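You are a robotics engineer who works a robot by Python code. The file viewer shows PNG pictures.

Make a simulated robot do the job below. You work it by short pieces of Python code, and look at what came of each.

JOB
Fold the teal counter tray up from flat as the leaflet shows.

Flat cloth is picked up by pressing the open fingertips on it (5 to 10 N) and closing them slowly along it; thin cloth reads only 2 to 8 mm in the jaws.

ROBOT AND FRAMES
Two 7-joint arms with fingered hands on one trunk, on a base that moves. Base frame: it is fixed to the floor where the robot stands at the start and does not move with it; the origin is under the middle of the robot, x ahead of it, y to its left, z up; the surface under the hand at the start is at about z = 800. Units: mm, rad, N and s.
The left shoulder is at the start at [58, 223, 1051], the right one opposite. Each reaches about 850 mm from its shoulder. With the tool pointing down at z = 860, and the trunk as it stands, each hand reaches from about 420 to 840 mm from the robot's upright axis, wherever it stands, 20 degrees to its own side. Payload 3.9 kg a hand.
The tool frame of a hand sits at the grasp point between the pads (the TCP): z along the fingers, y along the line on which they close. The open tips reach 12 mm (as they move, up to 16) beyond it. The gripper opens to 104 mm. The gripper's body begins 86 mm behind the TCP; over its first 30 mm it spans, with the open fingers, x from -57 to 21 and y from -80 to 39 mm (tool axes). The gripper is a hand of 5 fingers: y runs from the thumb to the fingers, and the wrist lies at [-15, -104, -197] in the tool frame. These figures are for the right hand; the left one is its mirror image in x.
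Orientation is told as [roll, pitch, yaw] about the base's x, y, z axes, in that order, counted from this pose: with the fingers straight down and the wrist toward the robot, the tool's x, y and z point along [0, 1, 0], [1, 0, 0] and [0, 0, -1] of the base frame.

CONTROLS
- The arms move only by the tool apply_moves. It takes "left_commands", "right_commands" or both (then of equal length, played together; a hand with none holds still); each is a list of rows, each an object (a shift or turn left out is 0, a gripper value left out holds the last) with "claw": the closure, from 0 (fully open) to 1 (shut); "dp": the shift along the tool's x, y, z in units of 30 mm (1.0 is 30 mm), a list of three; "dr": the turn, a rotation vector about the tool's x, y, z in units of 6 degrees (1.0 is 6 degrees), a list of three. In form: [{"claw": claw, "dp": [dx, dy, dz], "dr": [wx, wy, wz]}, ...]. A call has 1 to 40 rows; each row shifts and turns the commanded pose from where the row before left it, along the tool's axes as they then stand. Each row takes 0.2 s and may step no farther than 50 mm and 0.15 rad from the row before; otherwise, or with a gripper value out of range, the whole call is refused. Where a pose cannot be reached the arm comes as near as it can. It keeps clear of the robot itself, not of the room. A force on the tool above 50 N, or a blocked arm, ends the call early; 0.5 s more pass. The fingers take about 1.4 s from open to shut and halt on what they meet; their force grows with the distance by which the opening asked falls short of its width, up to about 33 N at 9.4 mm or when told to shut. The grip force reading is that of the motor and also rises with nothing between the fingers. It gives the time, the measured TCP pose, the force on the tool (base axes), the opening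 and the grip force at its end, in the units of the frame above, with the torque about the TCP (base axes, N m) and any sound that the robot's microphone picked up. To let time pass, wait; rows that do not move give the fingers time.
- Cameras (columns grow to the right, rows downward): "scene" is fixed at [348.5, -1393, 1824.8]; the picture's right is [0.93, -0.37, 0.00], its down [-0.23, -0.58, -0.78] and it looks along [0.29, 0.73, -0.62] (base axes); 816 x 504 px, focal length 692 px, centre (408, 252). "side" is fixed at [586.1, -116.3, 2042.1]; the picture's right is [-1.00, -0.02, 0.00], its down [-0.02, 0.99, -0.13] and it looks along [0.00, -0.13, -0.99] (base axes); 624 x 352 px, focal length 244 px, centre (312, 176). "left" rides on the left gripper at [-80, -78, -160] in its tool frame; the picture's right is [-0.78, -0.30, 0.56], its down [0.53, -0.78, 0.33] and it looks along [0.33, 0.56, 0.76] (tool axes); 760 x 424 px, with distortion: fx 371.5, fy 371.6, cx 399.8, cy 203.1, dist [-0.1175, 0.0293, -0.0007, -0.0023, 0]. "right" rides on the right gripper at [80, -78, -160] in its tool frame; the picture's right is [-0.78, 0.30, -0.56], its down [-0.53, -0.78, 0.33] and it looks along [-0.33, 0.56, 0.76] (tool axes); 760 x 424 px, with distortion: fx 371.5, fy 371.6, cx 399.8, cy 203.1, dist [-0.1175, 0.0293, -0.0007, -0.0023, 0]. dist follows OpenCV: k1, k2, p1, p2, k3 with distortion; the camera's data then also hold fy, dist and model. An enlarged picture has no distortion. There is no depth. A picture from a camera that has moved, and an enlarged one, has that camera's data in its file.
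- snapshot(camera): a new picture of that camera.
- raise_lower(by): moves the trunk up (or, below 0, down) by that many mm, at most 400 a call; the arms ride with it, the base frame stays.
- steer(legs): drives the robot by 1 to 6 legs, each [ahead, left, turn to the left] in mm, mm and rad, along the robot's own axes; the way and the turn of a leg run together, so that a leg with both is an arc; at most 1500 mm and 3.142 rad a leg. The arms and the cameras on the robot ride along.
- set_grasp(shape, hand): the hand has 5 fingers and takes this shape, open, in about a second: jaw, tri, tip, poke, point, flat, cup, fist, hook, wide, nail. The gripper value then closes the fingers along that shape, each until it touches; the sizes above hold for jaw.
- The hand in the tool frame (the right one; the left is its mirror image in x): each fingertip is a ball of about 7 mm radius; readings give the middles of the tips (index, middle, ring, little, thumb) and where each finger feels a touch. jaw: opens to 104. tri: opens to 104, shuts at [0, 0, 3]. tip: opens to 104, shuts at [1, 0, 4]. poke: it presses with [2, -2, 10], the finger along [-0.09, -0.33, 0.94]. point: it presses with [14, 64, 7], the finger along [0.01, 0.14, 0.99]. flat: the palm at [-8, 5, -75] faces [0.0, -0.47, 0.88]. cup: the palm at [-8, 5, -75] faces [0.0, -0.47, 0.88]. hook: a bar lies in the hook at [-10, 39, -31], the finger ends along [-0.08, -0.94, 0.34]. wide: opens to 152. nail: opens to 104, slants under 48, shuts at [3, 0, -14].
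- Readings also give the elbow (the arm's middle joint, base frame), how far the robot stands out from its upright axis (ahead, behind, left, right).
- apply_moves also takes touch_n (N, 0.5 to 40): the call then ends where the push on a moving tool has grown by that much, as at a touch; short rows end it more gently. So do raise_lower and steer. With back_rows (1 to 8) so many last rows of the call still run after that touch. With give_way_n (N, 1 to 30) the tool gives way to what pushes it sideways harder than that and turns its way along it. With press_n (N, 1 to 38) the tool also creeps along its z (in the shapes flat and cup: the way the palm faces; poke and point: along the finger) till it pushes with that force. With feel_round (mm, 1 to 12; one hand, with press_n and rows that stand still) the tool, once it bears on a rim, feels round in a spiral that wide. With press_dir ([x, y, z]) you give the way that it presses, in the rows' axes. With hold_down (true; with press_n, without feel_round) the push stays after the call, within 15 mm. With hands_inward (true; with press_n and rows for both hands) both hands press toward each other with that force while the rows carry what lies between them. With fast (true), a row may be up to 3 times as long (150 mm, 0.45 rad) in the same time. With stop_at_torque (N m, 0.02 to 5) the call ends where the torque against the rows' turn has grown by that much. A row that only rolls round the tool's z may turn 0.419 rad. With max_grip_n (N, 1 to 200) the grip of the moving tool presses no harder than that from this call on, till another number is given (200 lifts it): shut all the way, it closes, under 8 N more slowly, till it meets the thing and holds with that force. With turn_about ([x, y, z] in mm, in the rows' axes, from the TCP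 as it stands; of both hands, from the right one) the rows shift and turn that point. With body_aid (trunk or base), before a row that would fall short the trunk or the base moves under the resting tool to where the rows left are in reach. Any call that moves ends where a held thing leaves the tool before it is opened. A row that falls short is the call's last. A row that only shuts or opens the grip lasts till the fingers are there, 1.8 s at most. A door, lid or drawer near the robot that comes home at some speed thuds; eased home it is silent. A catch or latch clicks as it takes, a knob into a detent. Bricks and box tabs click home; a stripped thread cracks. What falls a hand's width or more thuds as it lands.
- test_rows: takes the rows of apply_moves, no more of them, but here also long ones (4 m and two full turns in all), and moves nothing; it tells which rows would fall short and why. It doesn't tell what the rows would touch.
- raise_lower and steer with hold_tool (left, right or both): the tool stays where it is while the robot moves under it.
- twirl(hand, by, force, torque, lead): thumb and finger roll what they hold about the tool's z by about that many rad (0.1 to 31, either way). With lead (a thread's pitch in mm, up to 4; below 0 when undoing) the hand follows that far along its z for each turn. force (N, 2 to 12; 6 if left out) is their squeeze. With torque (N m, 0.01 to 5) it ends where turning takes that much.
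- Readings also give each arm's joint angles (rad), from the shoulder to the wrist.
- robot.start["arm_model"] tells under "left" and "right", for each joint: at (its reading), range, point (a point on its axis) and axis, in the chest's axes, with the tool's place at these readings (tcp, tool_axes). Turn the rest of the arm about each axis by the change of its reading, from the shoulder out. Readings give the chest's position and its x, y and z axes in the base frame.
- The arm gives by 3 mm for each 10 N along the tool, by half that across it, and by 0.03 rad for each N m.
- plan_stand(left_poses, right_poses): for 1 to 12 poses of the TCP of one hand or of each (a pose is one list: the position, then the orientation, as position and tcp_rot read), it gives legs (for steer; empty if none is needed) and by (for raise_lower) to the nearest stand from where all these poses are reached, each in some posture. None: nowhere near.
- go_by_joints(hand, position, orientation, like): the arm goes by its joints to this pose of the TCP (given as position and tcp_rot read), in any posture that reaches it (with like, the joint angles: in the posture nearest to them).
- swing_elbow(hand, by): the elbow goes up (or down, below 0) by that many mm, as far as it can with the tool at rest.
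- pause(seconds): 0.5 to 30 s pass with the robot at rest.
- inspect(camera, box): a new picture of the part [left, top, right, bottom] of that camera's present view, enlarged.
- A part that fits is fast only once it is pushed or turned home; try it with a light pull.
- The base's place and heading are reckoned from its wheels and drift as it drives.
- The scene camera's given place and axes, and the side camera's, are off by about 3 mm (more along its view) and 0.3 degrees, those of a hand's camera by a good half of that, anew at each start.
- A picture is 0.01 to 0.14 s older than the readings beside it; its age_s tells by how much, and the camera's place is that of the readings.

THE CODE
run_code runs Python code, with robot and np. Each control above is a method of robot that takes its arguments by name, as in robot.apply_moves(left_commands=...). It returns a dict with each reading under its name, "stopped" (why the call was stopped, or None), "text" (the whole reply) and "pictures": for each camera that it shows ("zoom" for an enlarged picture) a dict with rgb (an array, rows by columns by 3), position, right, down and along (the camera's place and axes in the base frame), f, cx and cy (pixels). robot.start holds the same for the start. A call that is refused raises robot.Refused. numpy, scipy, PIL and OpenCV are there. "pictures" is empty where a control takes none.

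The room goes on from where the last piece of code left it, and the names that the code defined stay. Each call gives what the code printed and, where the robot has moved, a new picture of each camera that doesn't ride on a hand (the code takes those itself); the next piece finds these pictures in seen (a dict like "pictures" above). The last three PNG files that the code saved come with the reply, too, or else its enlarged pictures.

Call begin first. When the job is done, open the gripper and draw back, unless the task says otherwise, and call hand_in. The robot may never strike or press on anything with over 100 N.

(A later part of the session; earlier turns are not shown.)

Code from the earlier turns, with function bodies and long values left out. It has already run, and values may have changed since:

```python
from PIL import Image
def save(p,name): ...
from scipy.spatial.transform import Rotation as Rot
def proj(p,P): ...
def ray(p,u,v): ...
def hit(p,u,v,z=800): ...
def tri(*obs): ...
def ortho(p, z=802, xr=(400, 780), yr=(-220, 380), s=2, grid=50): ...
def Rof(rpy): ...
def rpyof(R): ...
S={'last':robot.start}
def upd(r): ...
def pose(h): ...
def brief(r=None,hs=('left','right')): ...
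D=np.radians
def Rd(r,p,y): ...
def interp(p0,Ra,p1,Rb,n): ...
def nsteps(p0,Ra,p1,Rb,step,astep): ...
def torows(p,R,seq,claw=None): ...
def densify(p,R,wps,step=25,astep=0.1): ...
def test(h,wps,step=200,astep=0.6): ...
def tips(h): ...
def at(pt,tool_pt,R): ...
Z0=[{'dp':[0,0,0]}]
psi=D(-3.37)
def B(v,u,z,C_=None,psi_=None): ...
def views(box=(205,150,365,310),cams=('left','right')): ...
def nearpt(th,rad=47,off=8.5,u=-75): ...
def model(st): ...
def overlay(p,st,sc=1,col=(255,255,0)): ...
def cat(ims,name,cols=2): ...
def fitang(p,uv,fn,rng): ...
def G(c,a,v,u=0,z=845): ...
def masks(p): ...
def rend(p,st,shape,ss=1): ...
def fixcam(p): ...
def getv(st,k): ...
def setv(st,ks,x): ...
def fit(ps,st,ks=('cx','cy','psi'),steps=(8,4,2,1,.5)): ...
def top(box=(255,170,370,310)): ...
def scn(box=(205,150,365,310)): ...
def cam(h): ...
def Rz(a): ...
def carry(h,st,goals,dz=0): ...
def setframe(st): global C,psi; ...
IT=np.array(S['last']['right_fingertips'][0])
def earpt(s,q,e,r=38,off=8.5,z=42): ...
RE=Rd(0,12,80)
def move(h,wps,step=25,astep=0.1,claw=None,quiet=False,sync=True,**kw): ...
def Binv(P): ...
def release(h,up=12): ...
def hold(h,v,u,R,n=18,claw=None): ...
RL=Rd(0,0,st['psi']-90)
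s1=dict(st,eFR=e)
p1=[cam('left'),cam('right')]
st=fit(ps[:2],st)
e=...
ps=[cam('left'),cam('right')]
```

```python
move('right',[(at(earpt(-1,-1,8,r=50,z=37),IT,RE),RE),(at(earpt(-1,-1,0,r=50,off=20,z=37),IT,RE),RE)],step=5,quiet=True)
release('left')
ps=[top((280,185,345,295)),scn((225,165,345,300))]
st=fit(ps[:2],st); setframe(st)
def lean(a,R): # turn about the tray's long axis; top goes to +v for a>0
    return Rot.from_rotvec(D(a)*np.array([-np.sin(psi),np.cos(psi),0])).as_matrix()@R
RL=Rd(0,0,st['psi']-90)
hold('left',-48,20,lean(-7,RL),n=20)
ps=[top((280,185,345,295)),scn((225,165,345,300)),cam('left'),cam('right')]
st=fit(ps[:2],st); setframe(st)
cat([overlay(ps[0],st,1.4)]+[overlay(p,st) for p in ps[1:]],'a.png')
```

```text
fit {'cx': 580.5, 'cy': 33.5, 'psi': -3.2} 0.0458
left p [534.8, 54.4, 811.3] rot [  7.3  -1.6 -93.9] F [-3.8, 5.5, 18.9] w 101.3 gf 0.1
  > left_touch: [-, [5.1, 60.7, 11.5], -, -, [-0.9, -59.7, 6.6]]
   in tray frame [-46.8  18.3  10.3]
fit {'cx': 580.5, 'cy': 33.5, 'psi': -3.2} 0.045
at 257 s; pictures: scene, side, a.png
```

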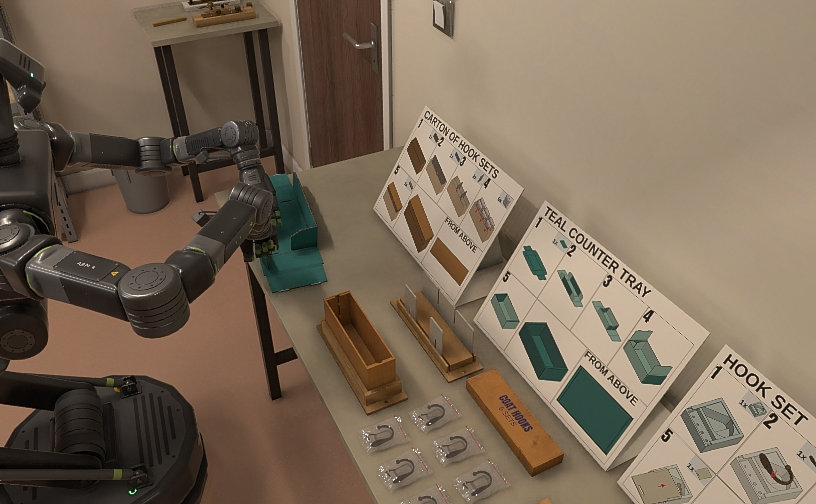

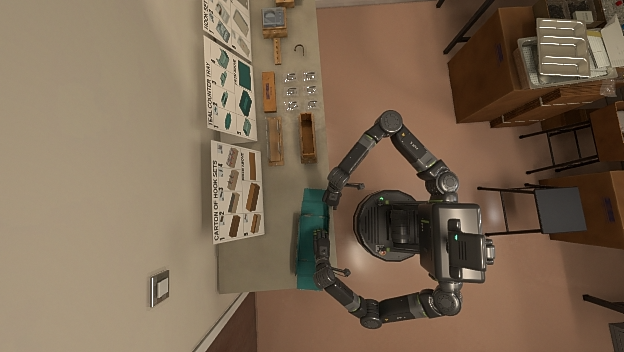

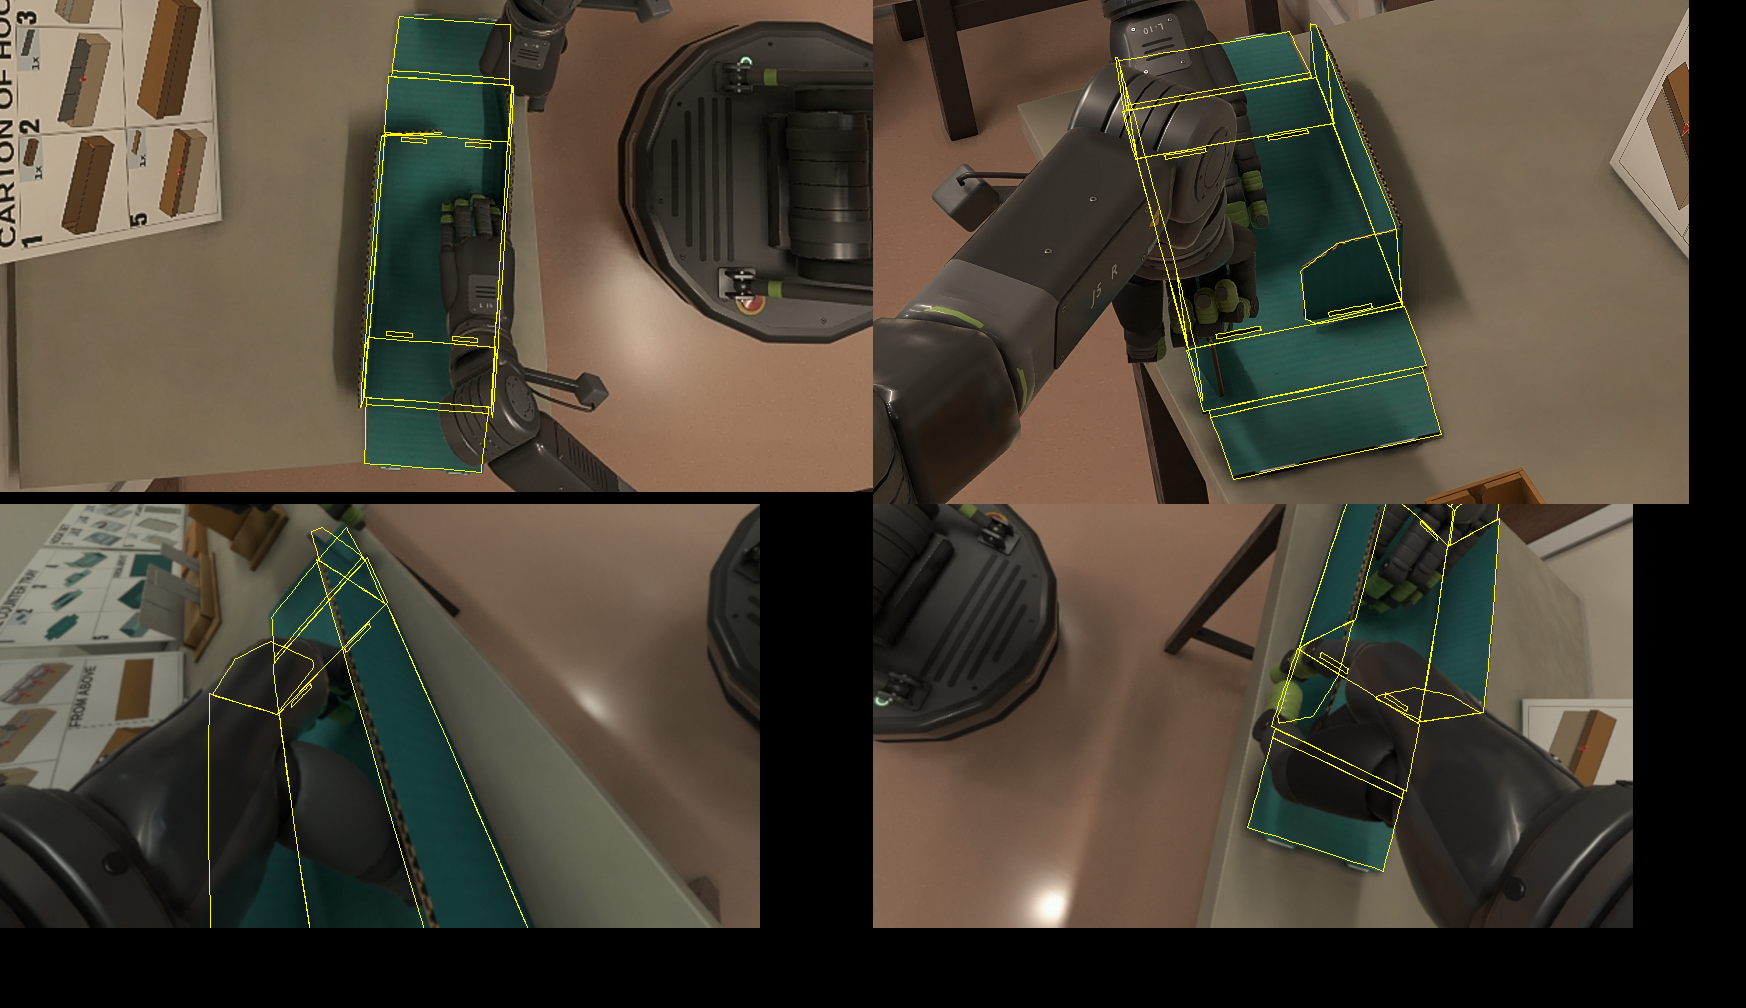

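```python
for e in (10,25,35,45,60):
    r=move('right',[(at(earpt(-1,-1,e,r=50,z=37),IT,RE),RE)],step=3,touch_n=5,sync=(e==10))
    if r['stopped']: break
ps=[cam('left'),cam('right'),scn((255,215,335,295))]
cat([overlay(p,dict(st,eNR=e)) for p in ps[:2]]+[Image.fromarray(ps[2]['rgb'])],'a.png',3)
```

```text
right p [505.3, -179.4, 853.1] rot [ 0.1 11.9 80. ] F [-1.0, -0.5, -0.4] w 96.1 gf 0.1
  > left_touch: [-, [7.2, 63.4, 11.1], -, -, [-3.2, -62.9, 7.5]]
  > right_touch: [[7.5, 62.5, -18.1], -, -, -, -]
   err [-1.3  0.2  0.1] 0.2
right p [520.3, -178.4, 854.0] rot [-0.1 11.9 80.3] F [-0.7, 0.1, -0.1] w 0.0 gf 0.1
  > left_touch: [[-8.8, 56.5, 10.0], [7.1, 61.3, 11.6], -, -, [-2.7, -66.1, 7.4]]
  > right_touch: [[6.6, 64.9, -16.3], -, -, -, -]
   err [0.5 0.2 1. ] 0.3
right p [528.7, -176.1, 853.2] rot [ 0.1 11.9 80.3] F [-0.8, -0.6, 0.3] w 0.0 gf 0.0
  > left_touch: [[-9.5, 57.0, 9.3], [6.2, 60.1, 12.2], -, -, [-3.3, -66.3, 6.6]]
  > right_touch: [[8.3, 65.9, -17.6], -, -, -, -]
   err [ 0.5 -0.1  0.2] 0.3
right p [536.0, -171.6, 853.9] rot [ 0.1 11.9 80.3] F [-1.2, 0.5, -0.2] w 95.7 gf 0.0
  > left_touch: [[-8.6, 58.6, 9.1], [5.9, 60.2, 12.2], -, -, [-2.6, -64.6, 7.4]]
  > right_touch: [[10.1, 67.1, -16.9], -, -, -, -]
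   err [-0.1  0.3  0.9] 0.3
right p [546.0, -163.4, 852.9] rot [-0.1 11.9 80. ] F [-0.4, -0.6, -0.8] w 95.7 gf 0.0
  > left_touch: [[-9.2, 58.1, 9.9], -, -, -, [-2.6, -64.7, 8.3]]
  > right_touch: [[12.1, 67.7, -17.4], -, -, -, -]
   err [-0.3  0.1 -0.1] 0.1
at 266 s; pictures: scene, side
```

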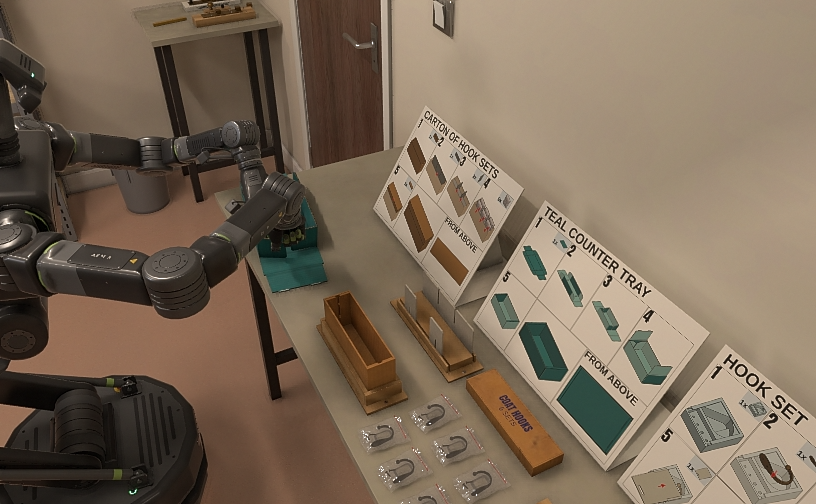

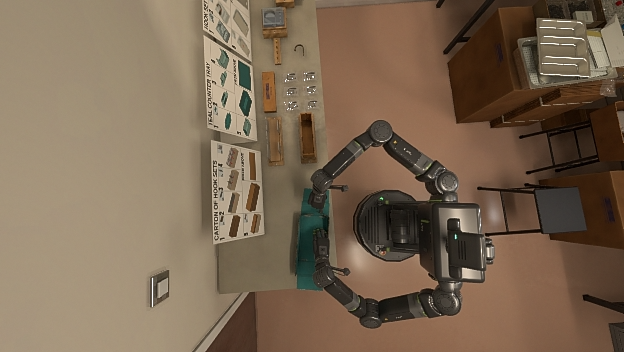

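```python
r=move('right',[(at(earpt(-1,-1,e,r=49,z=z),IT,RE),RE) for e,z in ((70,38),(80,39),(90,40),(100,41),(110,41),(118,41))],step=4,touch_n=5,sync=False)
p1=[cam('right')]
move('right',[(at(earpt(-1,-1,e,r=49,z=41),IT,RE),RE) for e in (100,80,60)],step=8,sync=False,quiet=True)
move('right',[(at(earpt(-1,-1,55,r=49,z=90),IT,RE),RE),(at(B(40,-230,130),IT,RE),RE)],sync=False,quiet=True)
st['eNR']=84
ps=[top((280,185,345,250)),cam('right'),cam('left')]
cat([overlay(p1[0],dict(st,eNR=118))]+[overlay(p,st) for p in ps[1:]]+[Image.fromarray(ps[0]['rgb'])],'a.png')
```

```text
right p [557.3, -116.1, 858.4] rot [-0.2 11.9 80. ] F [0.4, -0.6, -0.7] w 0.4 gf 0.1
  > left_touch: [[-8.4, 58.1, 9.8], -, -, -, [-4.2, -64.9, 7.8]]
  > right_touch: [[18.7, 68.7, -3.0], -, -, -, -]
   err [0.2 0.  1.4] 0.2
at 276 s; pictures: scene, side, a.png
```

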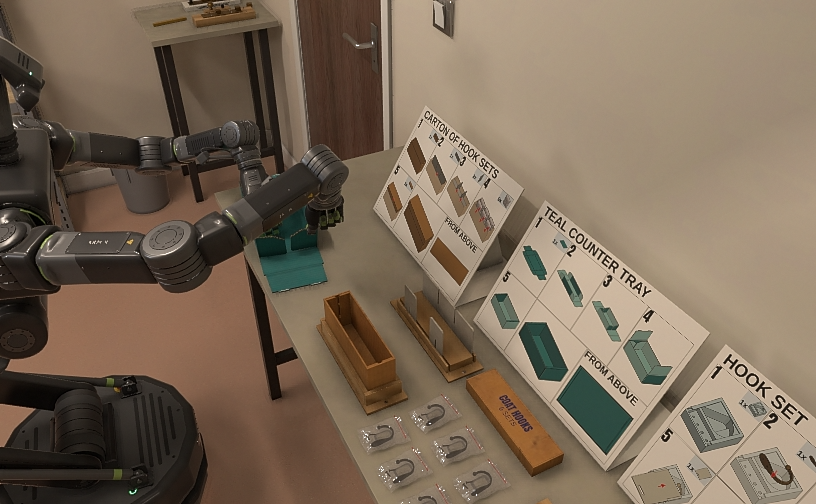

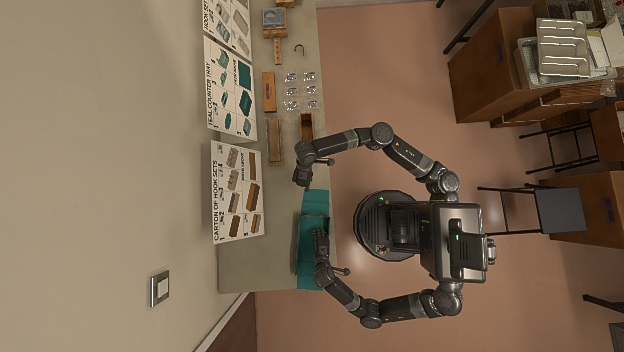

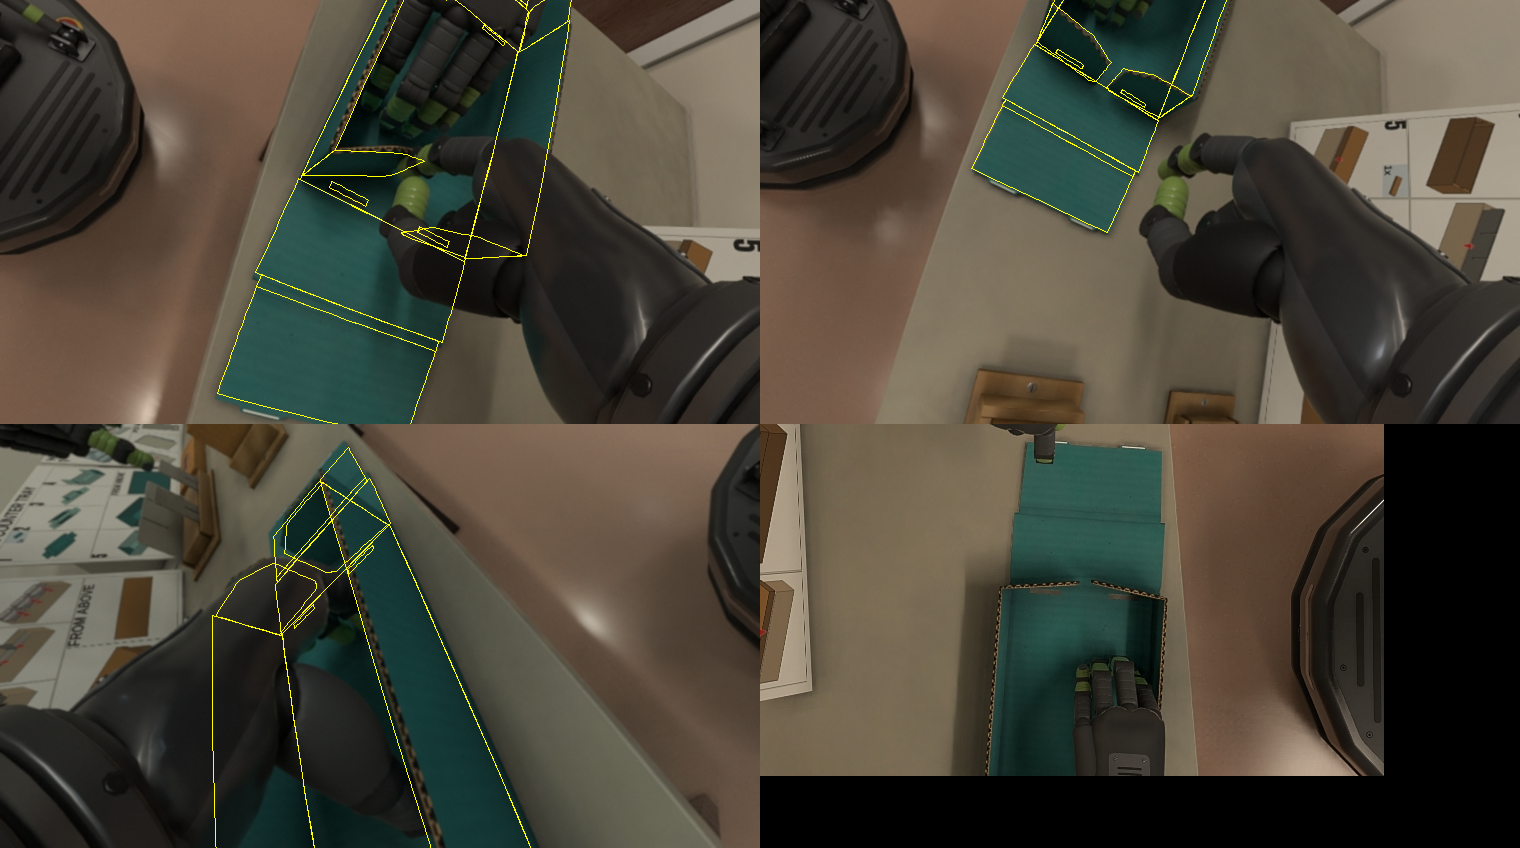

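```python
st['eNR']=81; st['eFR']=82
release('left')
p,R=pose('left')
move('left',[(B(-35,20,40),RL),(B(-30,20,110),RL),(B(0,230,150),Rd(0,0,-85))],quiet=True)
upd(robot.set_grasp(shape='point',hand='left')); upd(robot.set_grasp(shape='jaw',hand='right')); upd(robot.pause(seconds=0.7))
ITL=np.array(S['last']['left_fingertips'][0]); print(ITL)
ps=[top((280,185,345,295)),scn((225,165,345,300))]
st=fit(ps[:2],st); setframe(st)
RH=Rd(0,0,st['psi']+90)
REL=Rd(0,12,-85)
w=[(at(earpt(1,1,0,off=20,z=110),ITL,REL),REL)]+[(at(earpt(1,1,e,r=50),ITL,REL),REL) for e in (0,60,122)]+[(at(earpt(-1,1,e,r=50),ITL,REL),REL) for e in (0,60,122)]
print(test('left',w).split('\n')[0])
move('right',[(B(12,-15,110),RH)],claw=0.0,quiet=True)
move('right',[(B(12,-15,30),RH)],step=12,quiet=True)
hold('right',17,-15,RH,n=20)
ps=[top((280,185,345,295)),scn((225,165,345,300)),cam('left'),cam('right')]
st=fit(ps[:2],st); setframe(st)
cat([overlay(ps[0],st,1.2)]+[overlay(p,st) for p in ps[1:]],'a.png')
```

```text
[-13.9  63.1   0.1]
fit {'cx': 580.0, 'cy': 35.0, 'psi': -3.2} 0.0445
left hand would fall short: row 1, 2 (row 1: the arm is stretched; short by 19.0 mm and 0.035 rad; another posture of the arm reaches the last pose; with body_aid the robot looks for a place from which the rows are in reach)
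right p [597.2, 20.2, 812.2] rot [-0.6 -1.6 87. ] F [-2.5, -6.2, 20.9] w 92.4 gf 0.1
  > right_touch: [-, [-7.8, 62.2, 10.9], -, -, [2.1, -64.8, 6.4]]
   in tray frame [ 18.  -13.8  11.2]
fit {'cx': 580.0, 'cy': 35.5, 'psi': -3.0} 0.0486
at 299 s; pictures: scene, side, a.png
```

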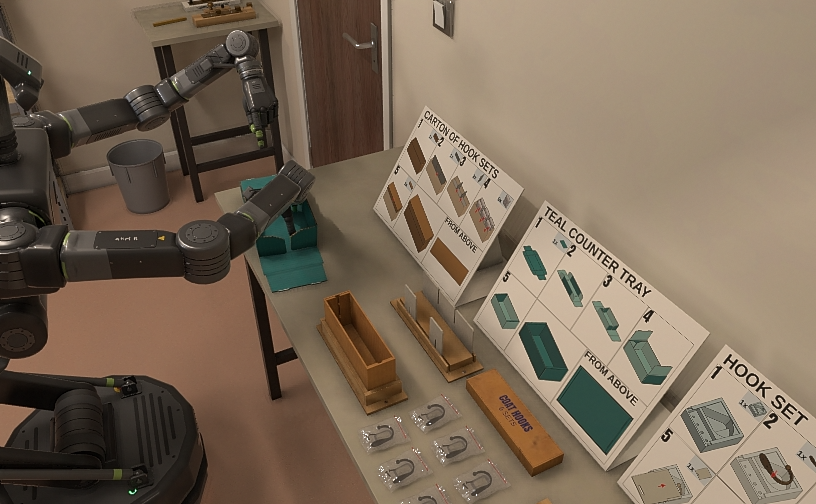

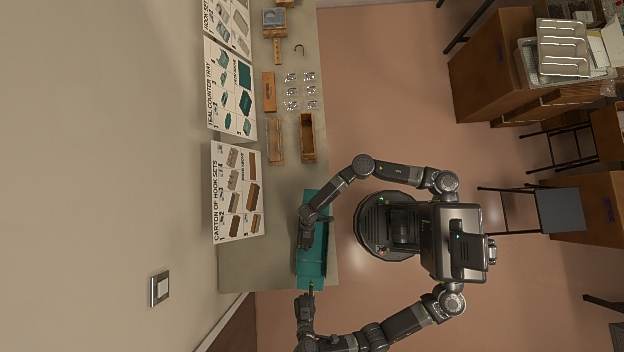

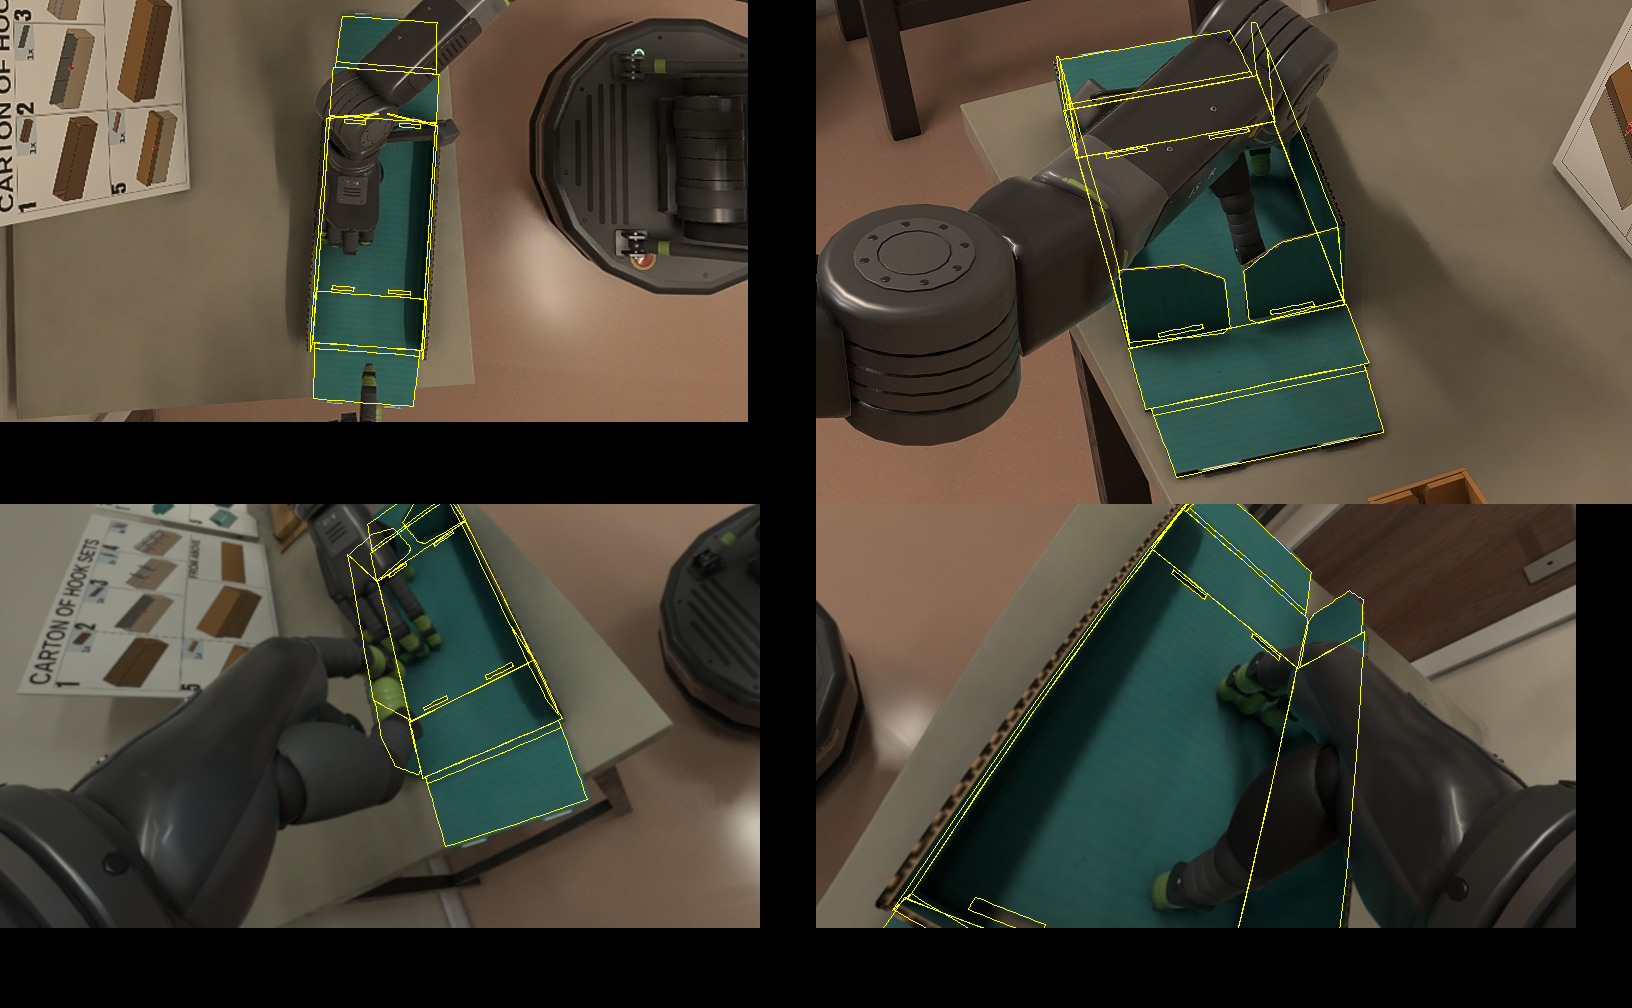

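```python
REL=Rd(0,12,-55)
w=[(at(earpt(1,1,0,r=50,off=20,z=110),ITL,REL),REL)]+[(at(earpt(1,1,e,r=50),ITL,REL),REL) for e in (0,60,122)]+[(at(earpt(-1,1,e,r=50),ITL,REL),REL) for e in (0,60,122)]
t=test('left',w).split('\n')[0]; print(t)
if t.startswith('every'):
    move('left',[(at(earpt(1,1,0,r=48,off=20,z=110),ITL,REL),REL)],quiet=True)
    move('left',[(at(earpt(1,1,0,r=48,off=20,z=39),ITL,REL),REL)],step=10)
    for e in (0,12,25,45):
        r=move('left',[(at(earpt(1,1,e,r=48,z=39),ITL,REL),REL)],step=3,touch_n=5,sync=(e==0))
        if r['stopped']: break
    ps=[cam('left'),cam('right')]
    cat([overlay(p,dict(st,eFL=e)) for p in ps],'a.png')
```

```text
every row is in reach
left p [652.7, 244.0, 852.2] rot [ -0.1  12.2 -54.8] F [-0.1, -1.0, -0.5] w 0.0 gf 0.0
  > right_touch: [-, [-7.9, 62.1, 12.4], -, -, [3.0, -62.8, 8.4]]
   err [-0.4 -2.1 -1. ] 0.3
left p [642.2, 248.5, 853.6] rot [ -0.1  12.1 -55.3] F [-0.3, -0.2, 0.5] w 0.0 gf 0.0
  > left_touch: [[-20.0, 56.9, -13.6], -, -, -, -]
  > right_touch: [-, [-8.3, 61.3, 11.3], -, -, [4.0, -64.3, 8.4]]
   err [0.6 1.8 0.4] 0.3
left p [632.5, 250.2, 853.5] rot [ -0.1  12.1 -55.3] F [0.5, 0.7, -0.1] w 0.0 gf 0.1
  > left_touch: [[-20.1, 58.5, -14.4], -, -, -, -]
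  > right_touch: [-, [-8.1, 62.1, 11.5], -, -, [4.1, -63.8, 8.1]]
   err [1.  2.2 0.3] 0.3
left p [621.6, 250.1, 853.1] rot [ -0.2  12.1 -55.2] F [2.0, -0.5, 1.2] w 0.0 gf 0.0
  > left_touch: [[-19.8, 59.1, -16.5], -, -, -, -]
  > right_touch: [-, [-7.4, 62.5, 11.7], -, [-52.4, 39.2, -49.9], [4.4, -64.1, 7.8]]
   err [ 1.1  3.2 -0.1] 0.3
left p [605.7, 242.0, 854.2] rot [ -0.2  12.3 -55.3] F [1.2, 1.1, -0.4] w 95.9 gf 0.0
  > left_touch: [[-21.0, 62.0, -16.8], -, -, -, -]
  > right_touch: [-, [-7.7, 62.1, 12.0], -, [-52.3, 40.4, -49.9], [4.5, -64.2, 7.3]]
   err [0.9 1.4 1. ] 0.5
at 312 s; pictures: scene, side, a.png
```

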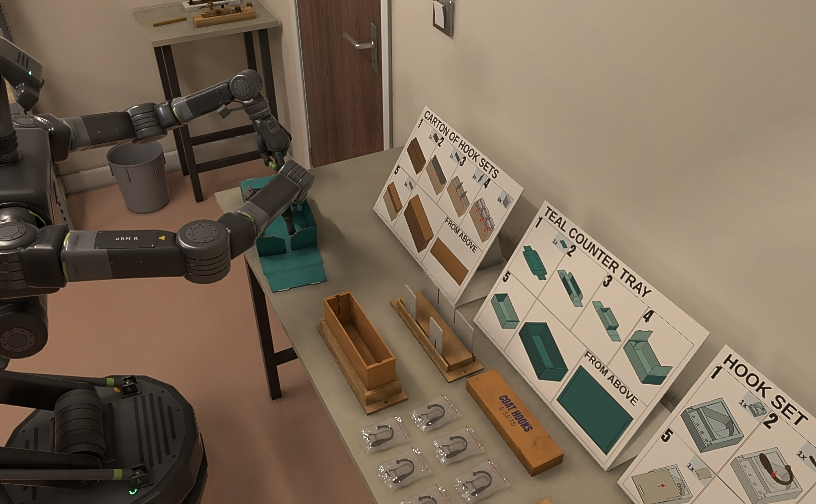

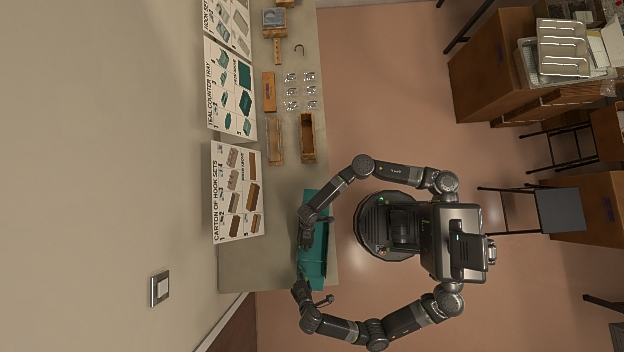

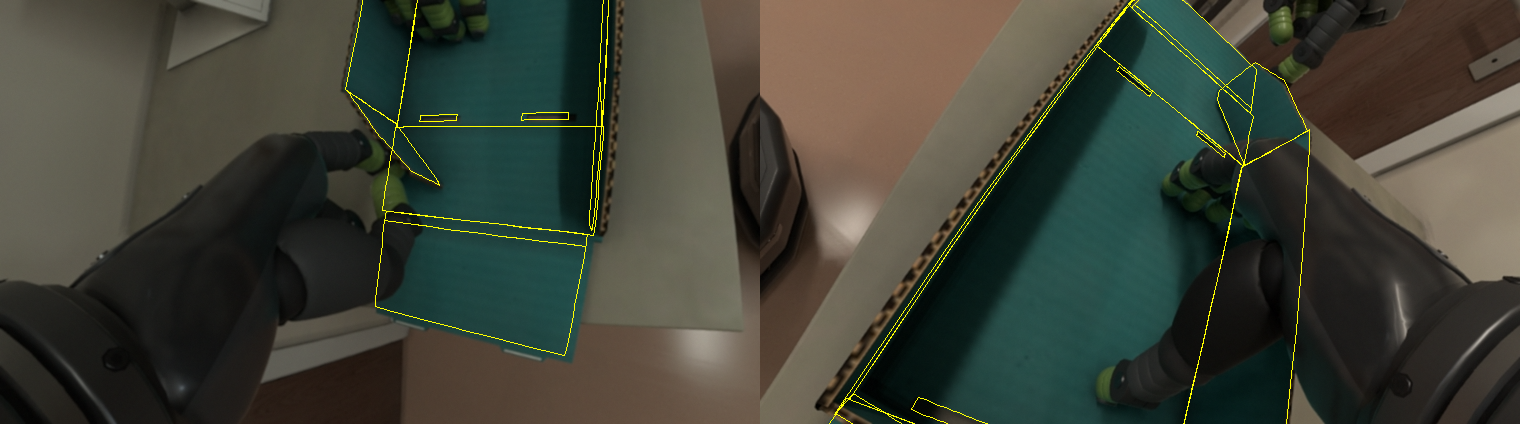

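```python
r=move('left',[(at(earpt(1,1,e,r=48,z=z),ITL,REL),REL) for e,z in ((55,39),(65,39),(75,39),(85,39),(95,40),(105,41),(115,41),(124,41))],step=4,touch_n=5,sync=False)
move('left',[(at(earpt(1,1,e,r=48,z=41),ITL,REL),REL) for e in (100,80,60)],step=8,sync=False,quiet=True)
move('left',[(at(earpt(1,1,55,r=49,z=90),ITL,REL),REL)],sync=False,quiet=True)
st['eFL']=82
p1=[cam('left'),cam('right')]
REL=Rd(0,12,-85)
move('left',[(at(earpt(-1,1,0,r=50,off=22,z=95),ITL,REL),REL)],quiet=True)
release('right')
hold('right',-48,-15,lean(-7,RH),n=20)
ps=[top((280,185,345,295)),scn((225,165,345,300))]
st=fit(ps[:2],st); setframe(st)
move('left',[(at(earpt(-1,1,0,r=50,off=22,z=38),ITL,REL),REL)],step=10,quiet=True)
for e in (0,12,25,35,45):
    r=move('left',[(at(earpt(-1,1,e,r=50,z=38),ITL,REL),REL)],step=3,touch_n=5,sync=(e==0))
    if r['stopped']: break
ps=[cam('left'),cam('right')]
cat([overlay(p,st) for p in p1]+[overlay(p,dict(st,eNL=e)) for p in ps],'a.png')
```

```text
left p [586.7, 183.8, 854.9] rot [ -0.2  12.3 -55.3] F [-0.7, 1.0, 0.3] w 0.0 gf 0.0
  > left_touch: [[-13.9, 68.4, -18.2], -, -, -, -]
  > right_touch: [-, [-7.8, 62.7, 11.3], -, -, [3.9, -63.1, 7.7]]
   err [ 1.6  2.  -0.3] 0.5
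right p [531.0, 23.2, 812.8] rot [-7.3 -1.1 86.5] F [-2.2, -5.9, 21.3] w 93.7 gf 0.1
  > right_touch: [-, [-5.2, 62.7, 11.4], -, -, [3.4, -64.9, 7.8]]
   in tray frame [-48.3 -14.8  11.8]
fit {'cx': 581.0, 'cy': 34.5, 'psi': -3.0} 0.0298
left p [520.2, 260.1, 851.1] rot [ -0.2  12.  -85. ] F [0.0, 0.0, 0.2] w 96.1 gf 0.0
  > left_touch: [[-7.0, 62.2, -17.4], -, -, -, -]
  > right_touch: [-, [-6.7, 62.1, 10.8], -, -, [3.6, -64.5, 7.6]]
   err [-0.2  0.1 -1.1] 0.2
left p [530.8, 259.2, 851.3] rot [ -0.2  12.  -85. ] F [-1.1, 0.7, -0.8] w 96.1 gf 0.0
  > left_touch: [[-7.4, 63.4, -18.5], -, -, -, -]
  > right_touch: [[9.0, 58.0, 9.0], [-5.5, 62.2, 12.4], -, -, [4.1, -64.5, 8.5]]
   err [-0.2 -0.9 -0.9] 0.2
left p [541.2, 258.5, 850.5] rot [ -0.2  12.  -85. ] F [-0.9, 0.4, 0.9] w 0.0 gf 0.2
  > left_touch: [[-7.8, 63.5, -17.3], -, -, -, -]
  > right_touch: [[9.5, 56.5, 11.0], [-7.2, 61.8, 12.1], -, -, [3.5, -65.7, 6.5]]
   err [-1.   0.7 -1.7] 0.2
left p [550.9, 253.8, 850.0] rot [ -0.2  12.  -85. ] F [-0.9, 1.6, 0.0] w 96.2 gf 0.1
  > left_touch: [[-9.9, 66.1, -19.8], -, -, -, -]
  > right_touch: [[8.5, 57.2, 9.8], -, -, -, [4.5, -65.0, 8.4]]
   err [ 0.5 -0.5 -2.2] 0.2
left p [557.2, 248.6, 851.1] rot [ -0.2  12.  -85. ] F [-0.4, 0.6, -1.1] w 96.2 gf 0.1
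  > left_touch: [[-9.1, 66.2, -18.2], -, -, -, -]
  > right_touch: [[9.2, 57.5, 10.5], -, -, -, [3.4, -65.6, 7.4]]
   err [-0.5 -0.8 -1.1] 0.2
at 342 s; pictures: scene, side, a.png
```

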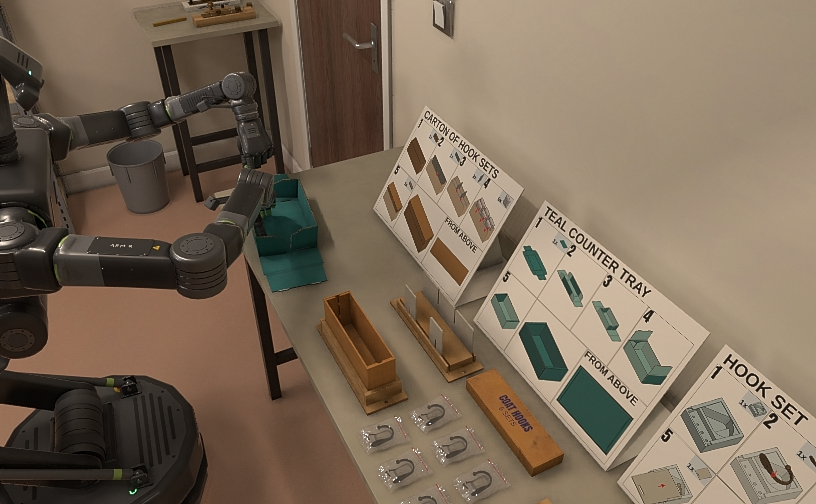

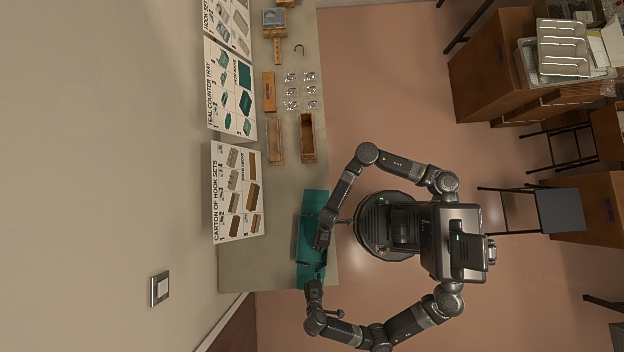

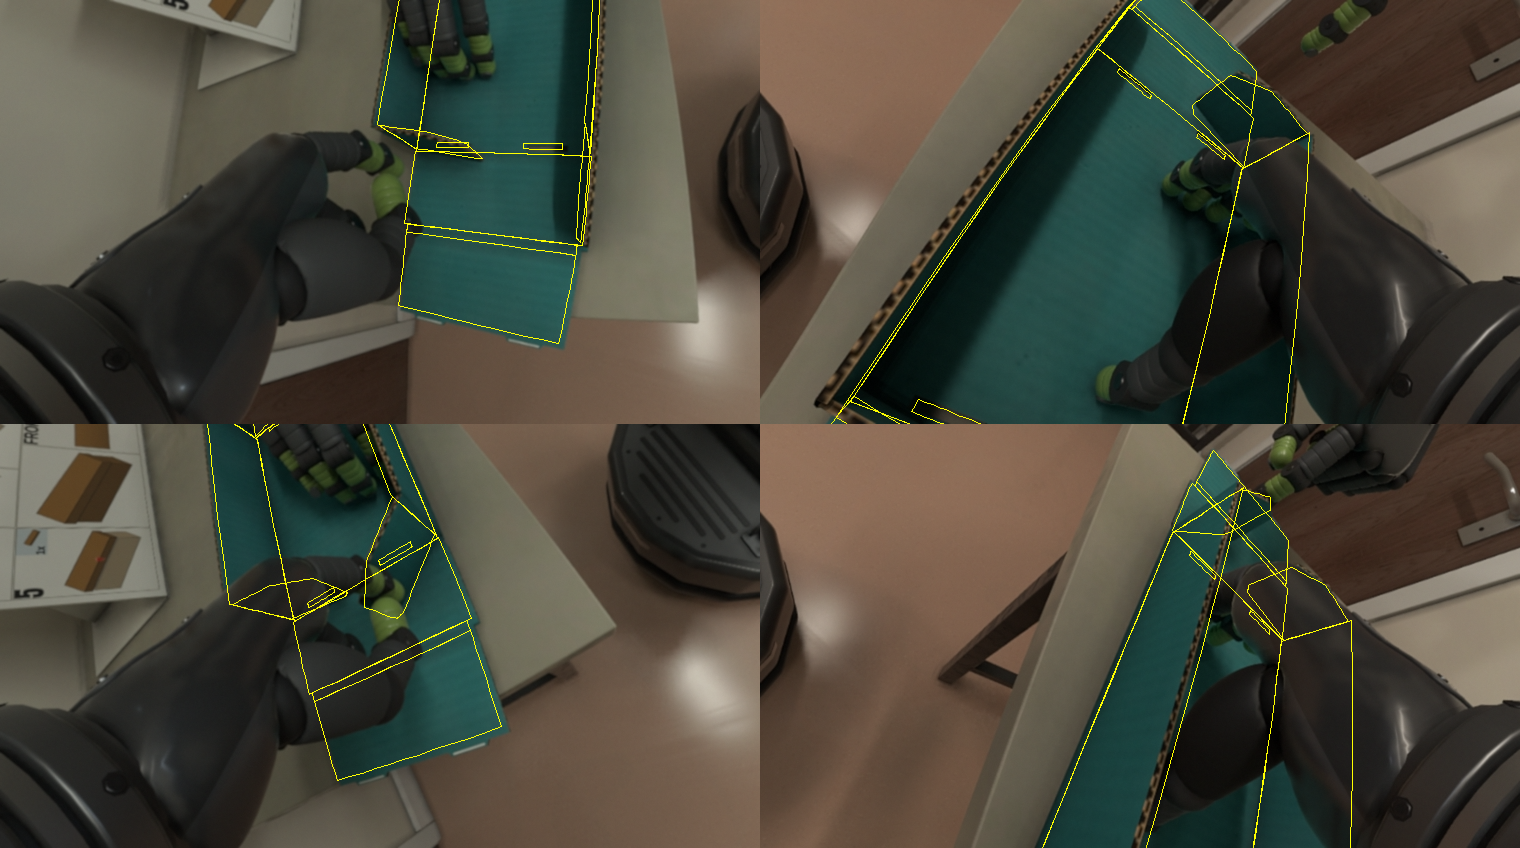

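```python
r=move('left',[(at(earpt(-1,1,e,r=48,z=z),ITL,REL),REL) for e,z in ((55,39),(65,39),(75,40),(85,41),(95,42),(105,42),(115,42),(123,42))],step=4,touch_n=5,sync=False)
move('left',[(at(earpt(-1,1,e,r=48,z=42),ITL,REL),REL) for e in (100,80,60)],step=8,sync=False,quiet=True)
move('left',[(at(earpt(-1,1,55,r=49,z=90),ITL,REL),REL),(at(B(0,250,130),ITL,REL),REL)],sync=False,quiet=True)
st['eNL']=82
release('right')
move('right',[(B(-30,-15,40),RH),(B(-25,-15,110),RH),(B(0,-260,170),RH)],quiet=True)
ps=[top((285,190,345,290)),scn((225,165,345,300)),cam('left'),cam('right')]
st=fit(ps[:2],st); setframe(st)
cat([Image.fromarray(ps[0]['rgb']).crop((160,0,470,352)).resize((620,704),Image.BICUBIC),Image.fromarray(ps[1]['rgb'])],'a.png')
cat([overlay(p,st) for p in ps[2:]],'b.png')
```

```text
left p [570.9, 188.3, 855.4] rot [ -0.2  12.1 -84.9] F [0.2, 1.5, 0.5] w 96.2 gf 0.0
  > left_touch: [[-18.6, 68.2, -2.8], -, -, -, -]
  > right_touch: [[7.3, 52.9, 9.6], [-7.4, 62.1, 11.3], -, -, [3.8, -63.4, 7.8]]
   err [ 0.8 -0.  -0.8] 0.3
fit {'cx': 580.0, 'cy': 35.5, 'psi': -3.0} 0.0545
at 359 s; pictures: scene, side, a.png, b.png
```

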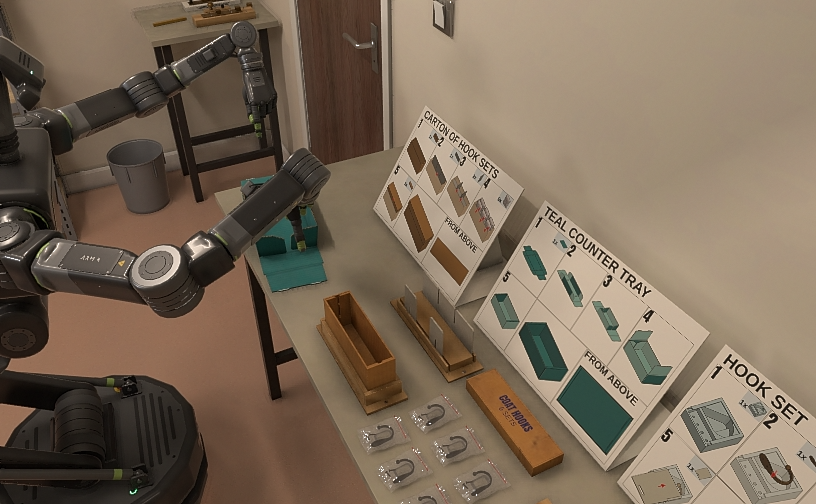

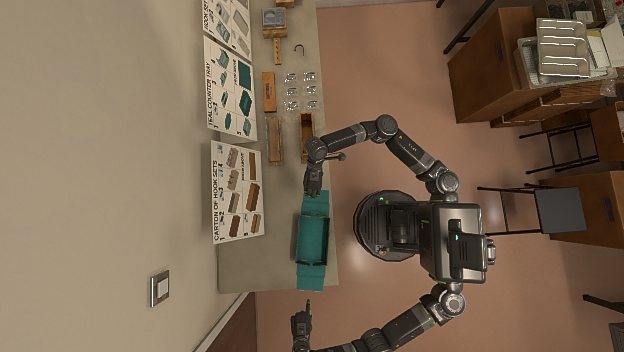

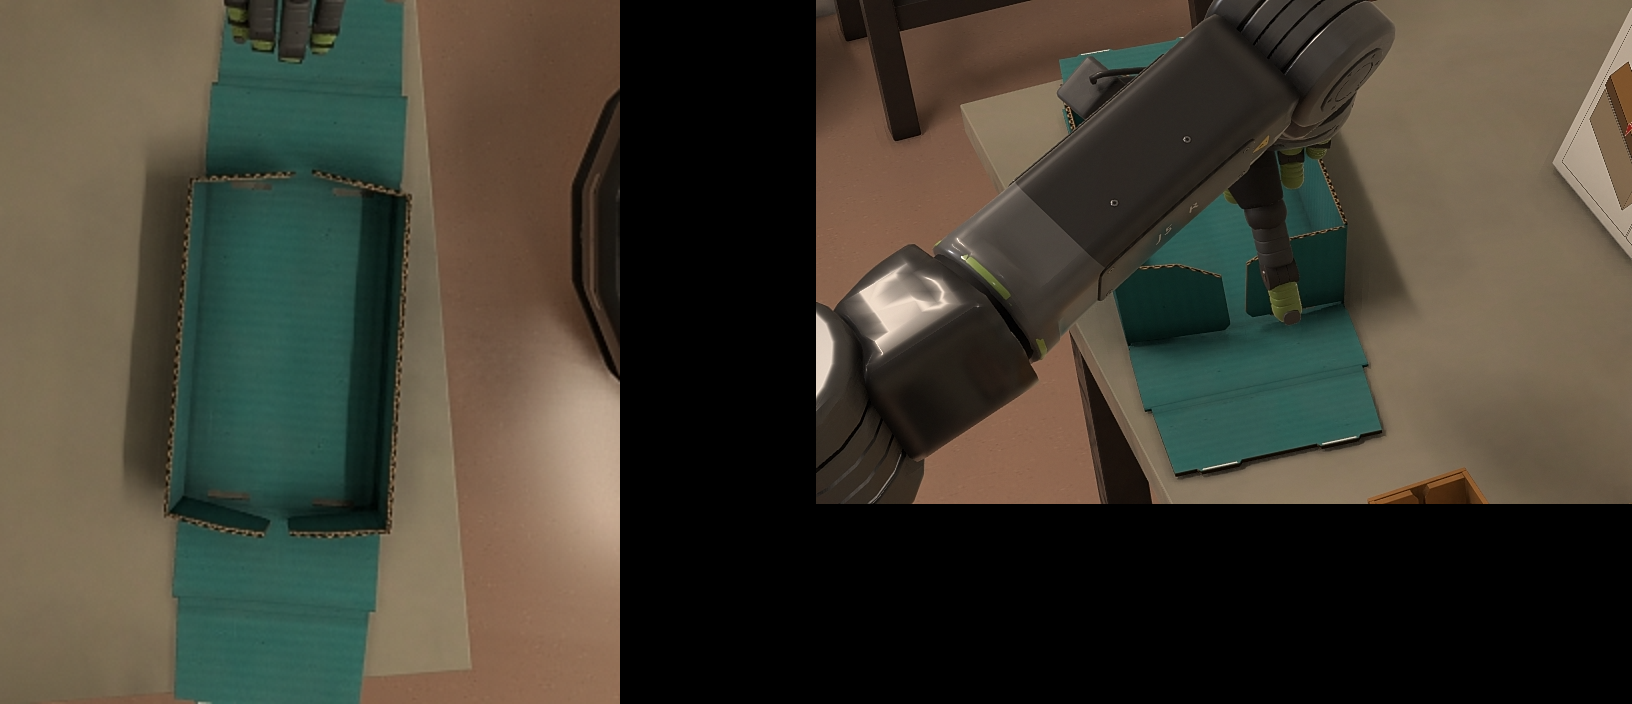

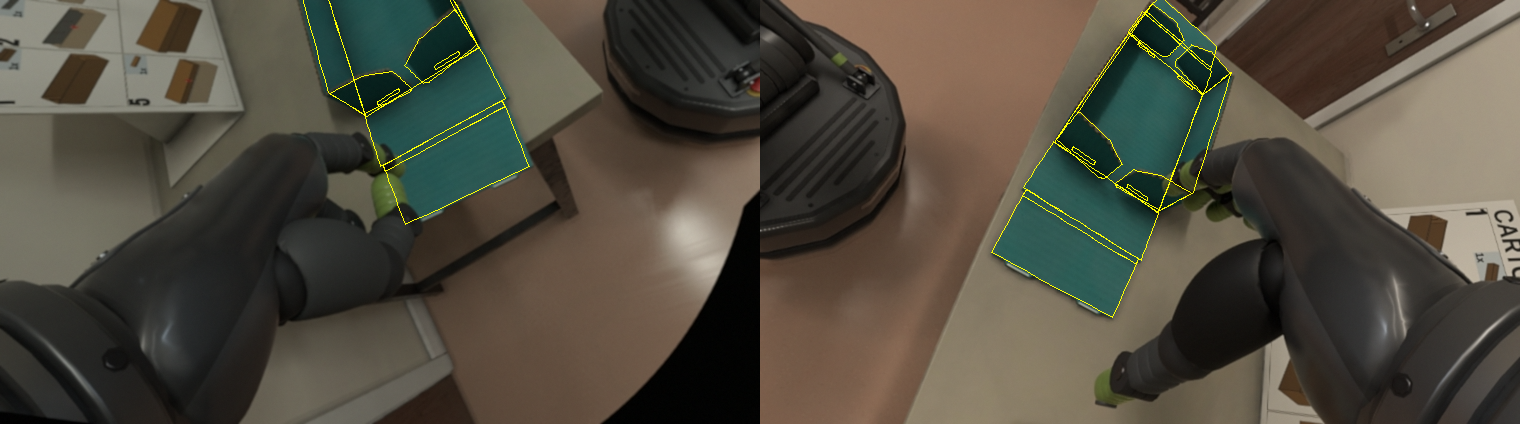

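```python
st.update(eFL=79,eNL=83,eNR=80,eFR=81,wN=90,wF=89)
upd(robot.set_grasp(shape='flat',hand='left'))
RH=Rd(0,0,st['psi']+90)
move('right',[(B(-8,-45,110),RH)],claw=0.4,quiet=True)
move('right',[(B(-8,-45,30),RH)],step=12,quiet=True)
hold('right',-8,-45,RH,n=4)
print(S['last']['right_fingertips'])
p,R=pose('right')
rows=torows(p,R,densify(p,R,[(p+[-8,18,0],R)],3))
r=upd(robot.apply_moves(right_commands=rows,press_n=4)); brief(r,('right',))
r=upd(robot.apply_moves(right_commands=Z0*6,press_n=15,hold_down=True)); brief(r,('right',))
ps=[top((280,185,345,305)),scn((225,160,345,300)),cam('left'),cam('right')]
st=fit(ps[:2],st); setframe(st)
cat([overlay(ps[0],st,1.2)]+[overlay(p,st) for p in ps[1:]],'a.png')
print(S['last']['left_fingertips'])
```

```text
right p [569.8, -8.5, 814.7] rot [ 0.1 -0.1 86.9] F [-0.7, -0.7, 4.8] w 61.8 gf 0.2
  > right_touch: [[10.3, 40.3, 12.4], [-8.2, 38.8, 12.4], -, -, -]
   in tray frame [ -7.9 -44.5  13.7]
[[6.6, 37.4, 3.8], [-11.1, 37.6, 4.2], [-29.1, 39.3, 0.5], [-42.0, 40.4, -11.9], [0.1, -38.9, 2.7]]
right p [562.3, 8.5, 815.1] rot [ 0.2  0.  86.9] F [0.3, -1.1, 3.4] w 62.1 gf 0.1
  > right_touch: [[10.4, 41.1, 11.6], [-8.9, 39.0, 11.5], -, -, -]
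right p [562.6, 10.0, 815.7] rot [-0.1 -0.1 86.7] F [-0.5, -1.5, 16.4] w 64.4 gf 0.0
  > right_touch: [[10.0, 40.1, 11.3], [-8.3, 38.7, 12.2], -, -, [3.9, -44.4, 12.6]]
fit {'cx': 580.0, 'cy': 36.0, 'psi': -3.0} 0.0448
[[-11.5, 93.9, -20.5], [10.8, 105.4, -19.1], [34.1, 98.1, -24.0], [55.1, 74.8, -36.1], [-40.8, 56.5, -46.9]]
at 376 s; pictures: scene, side, a.png
```

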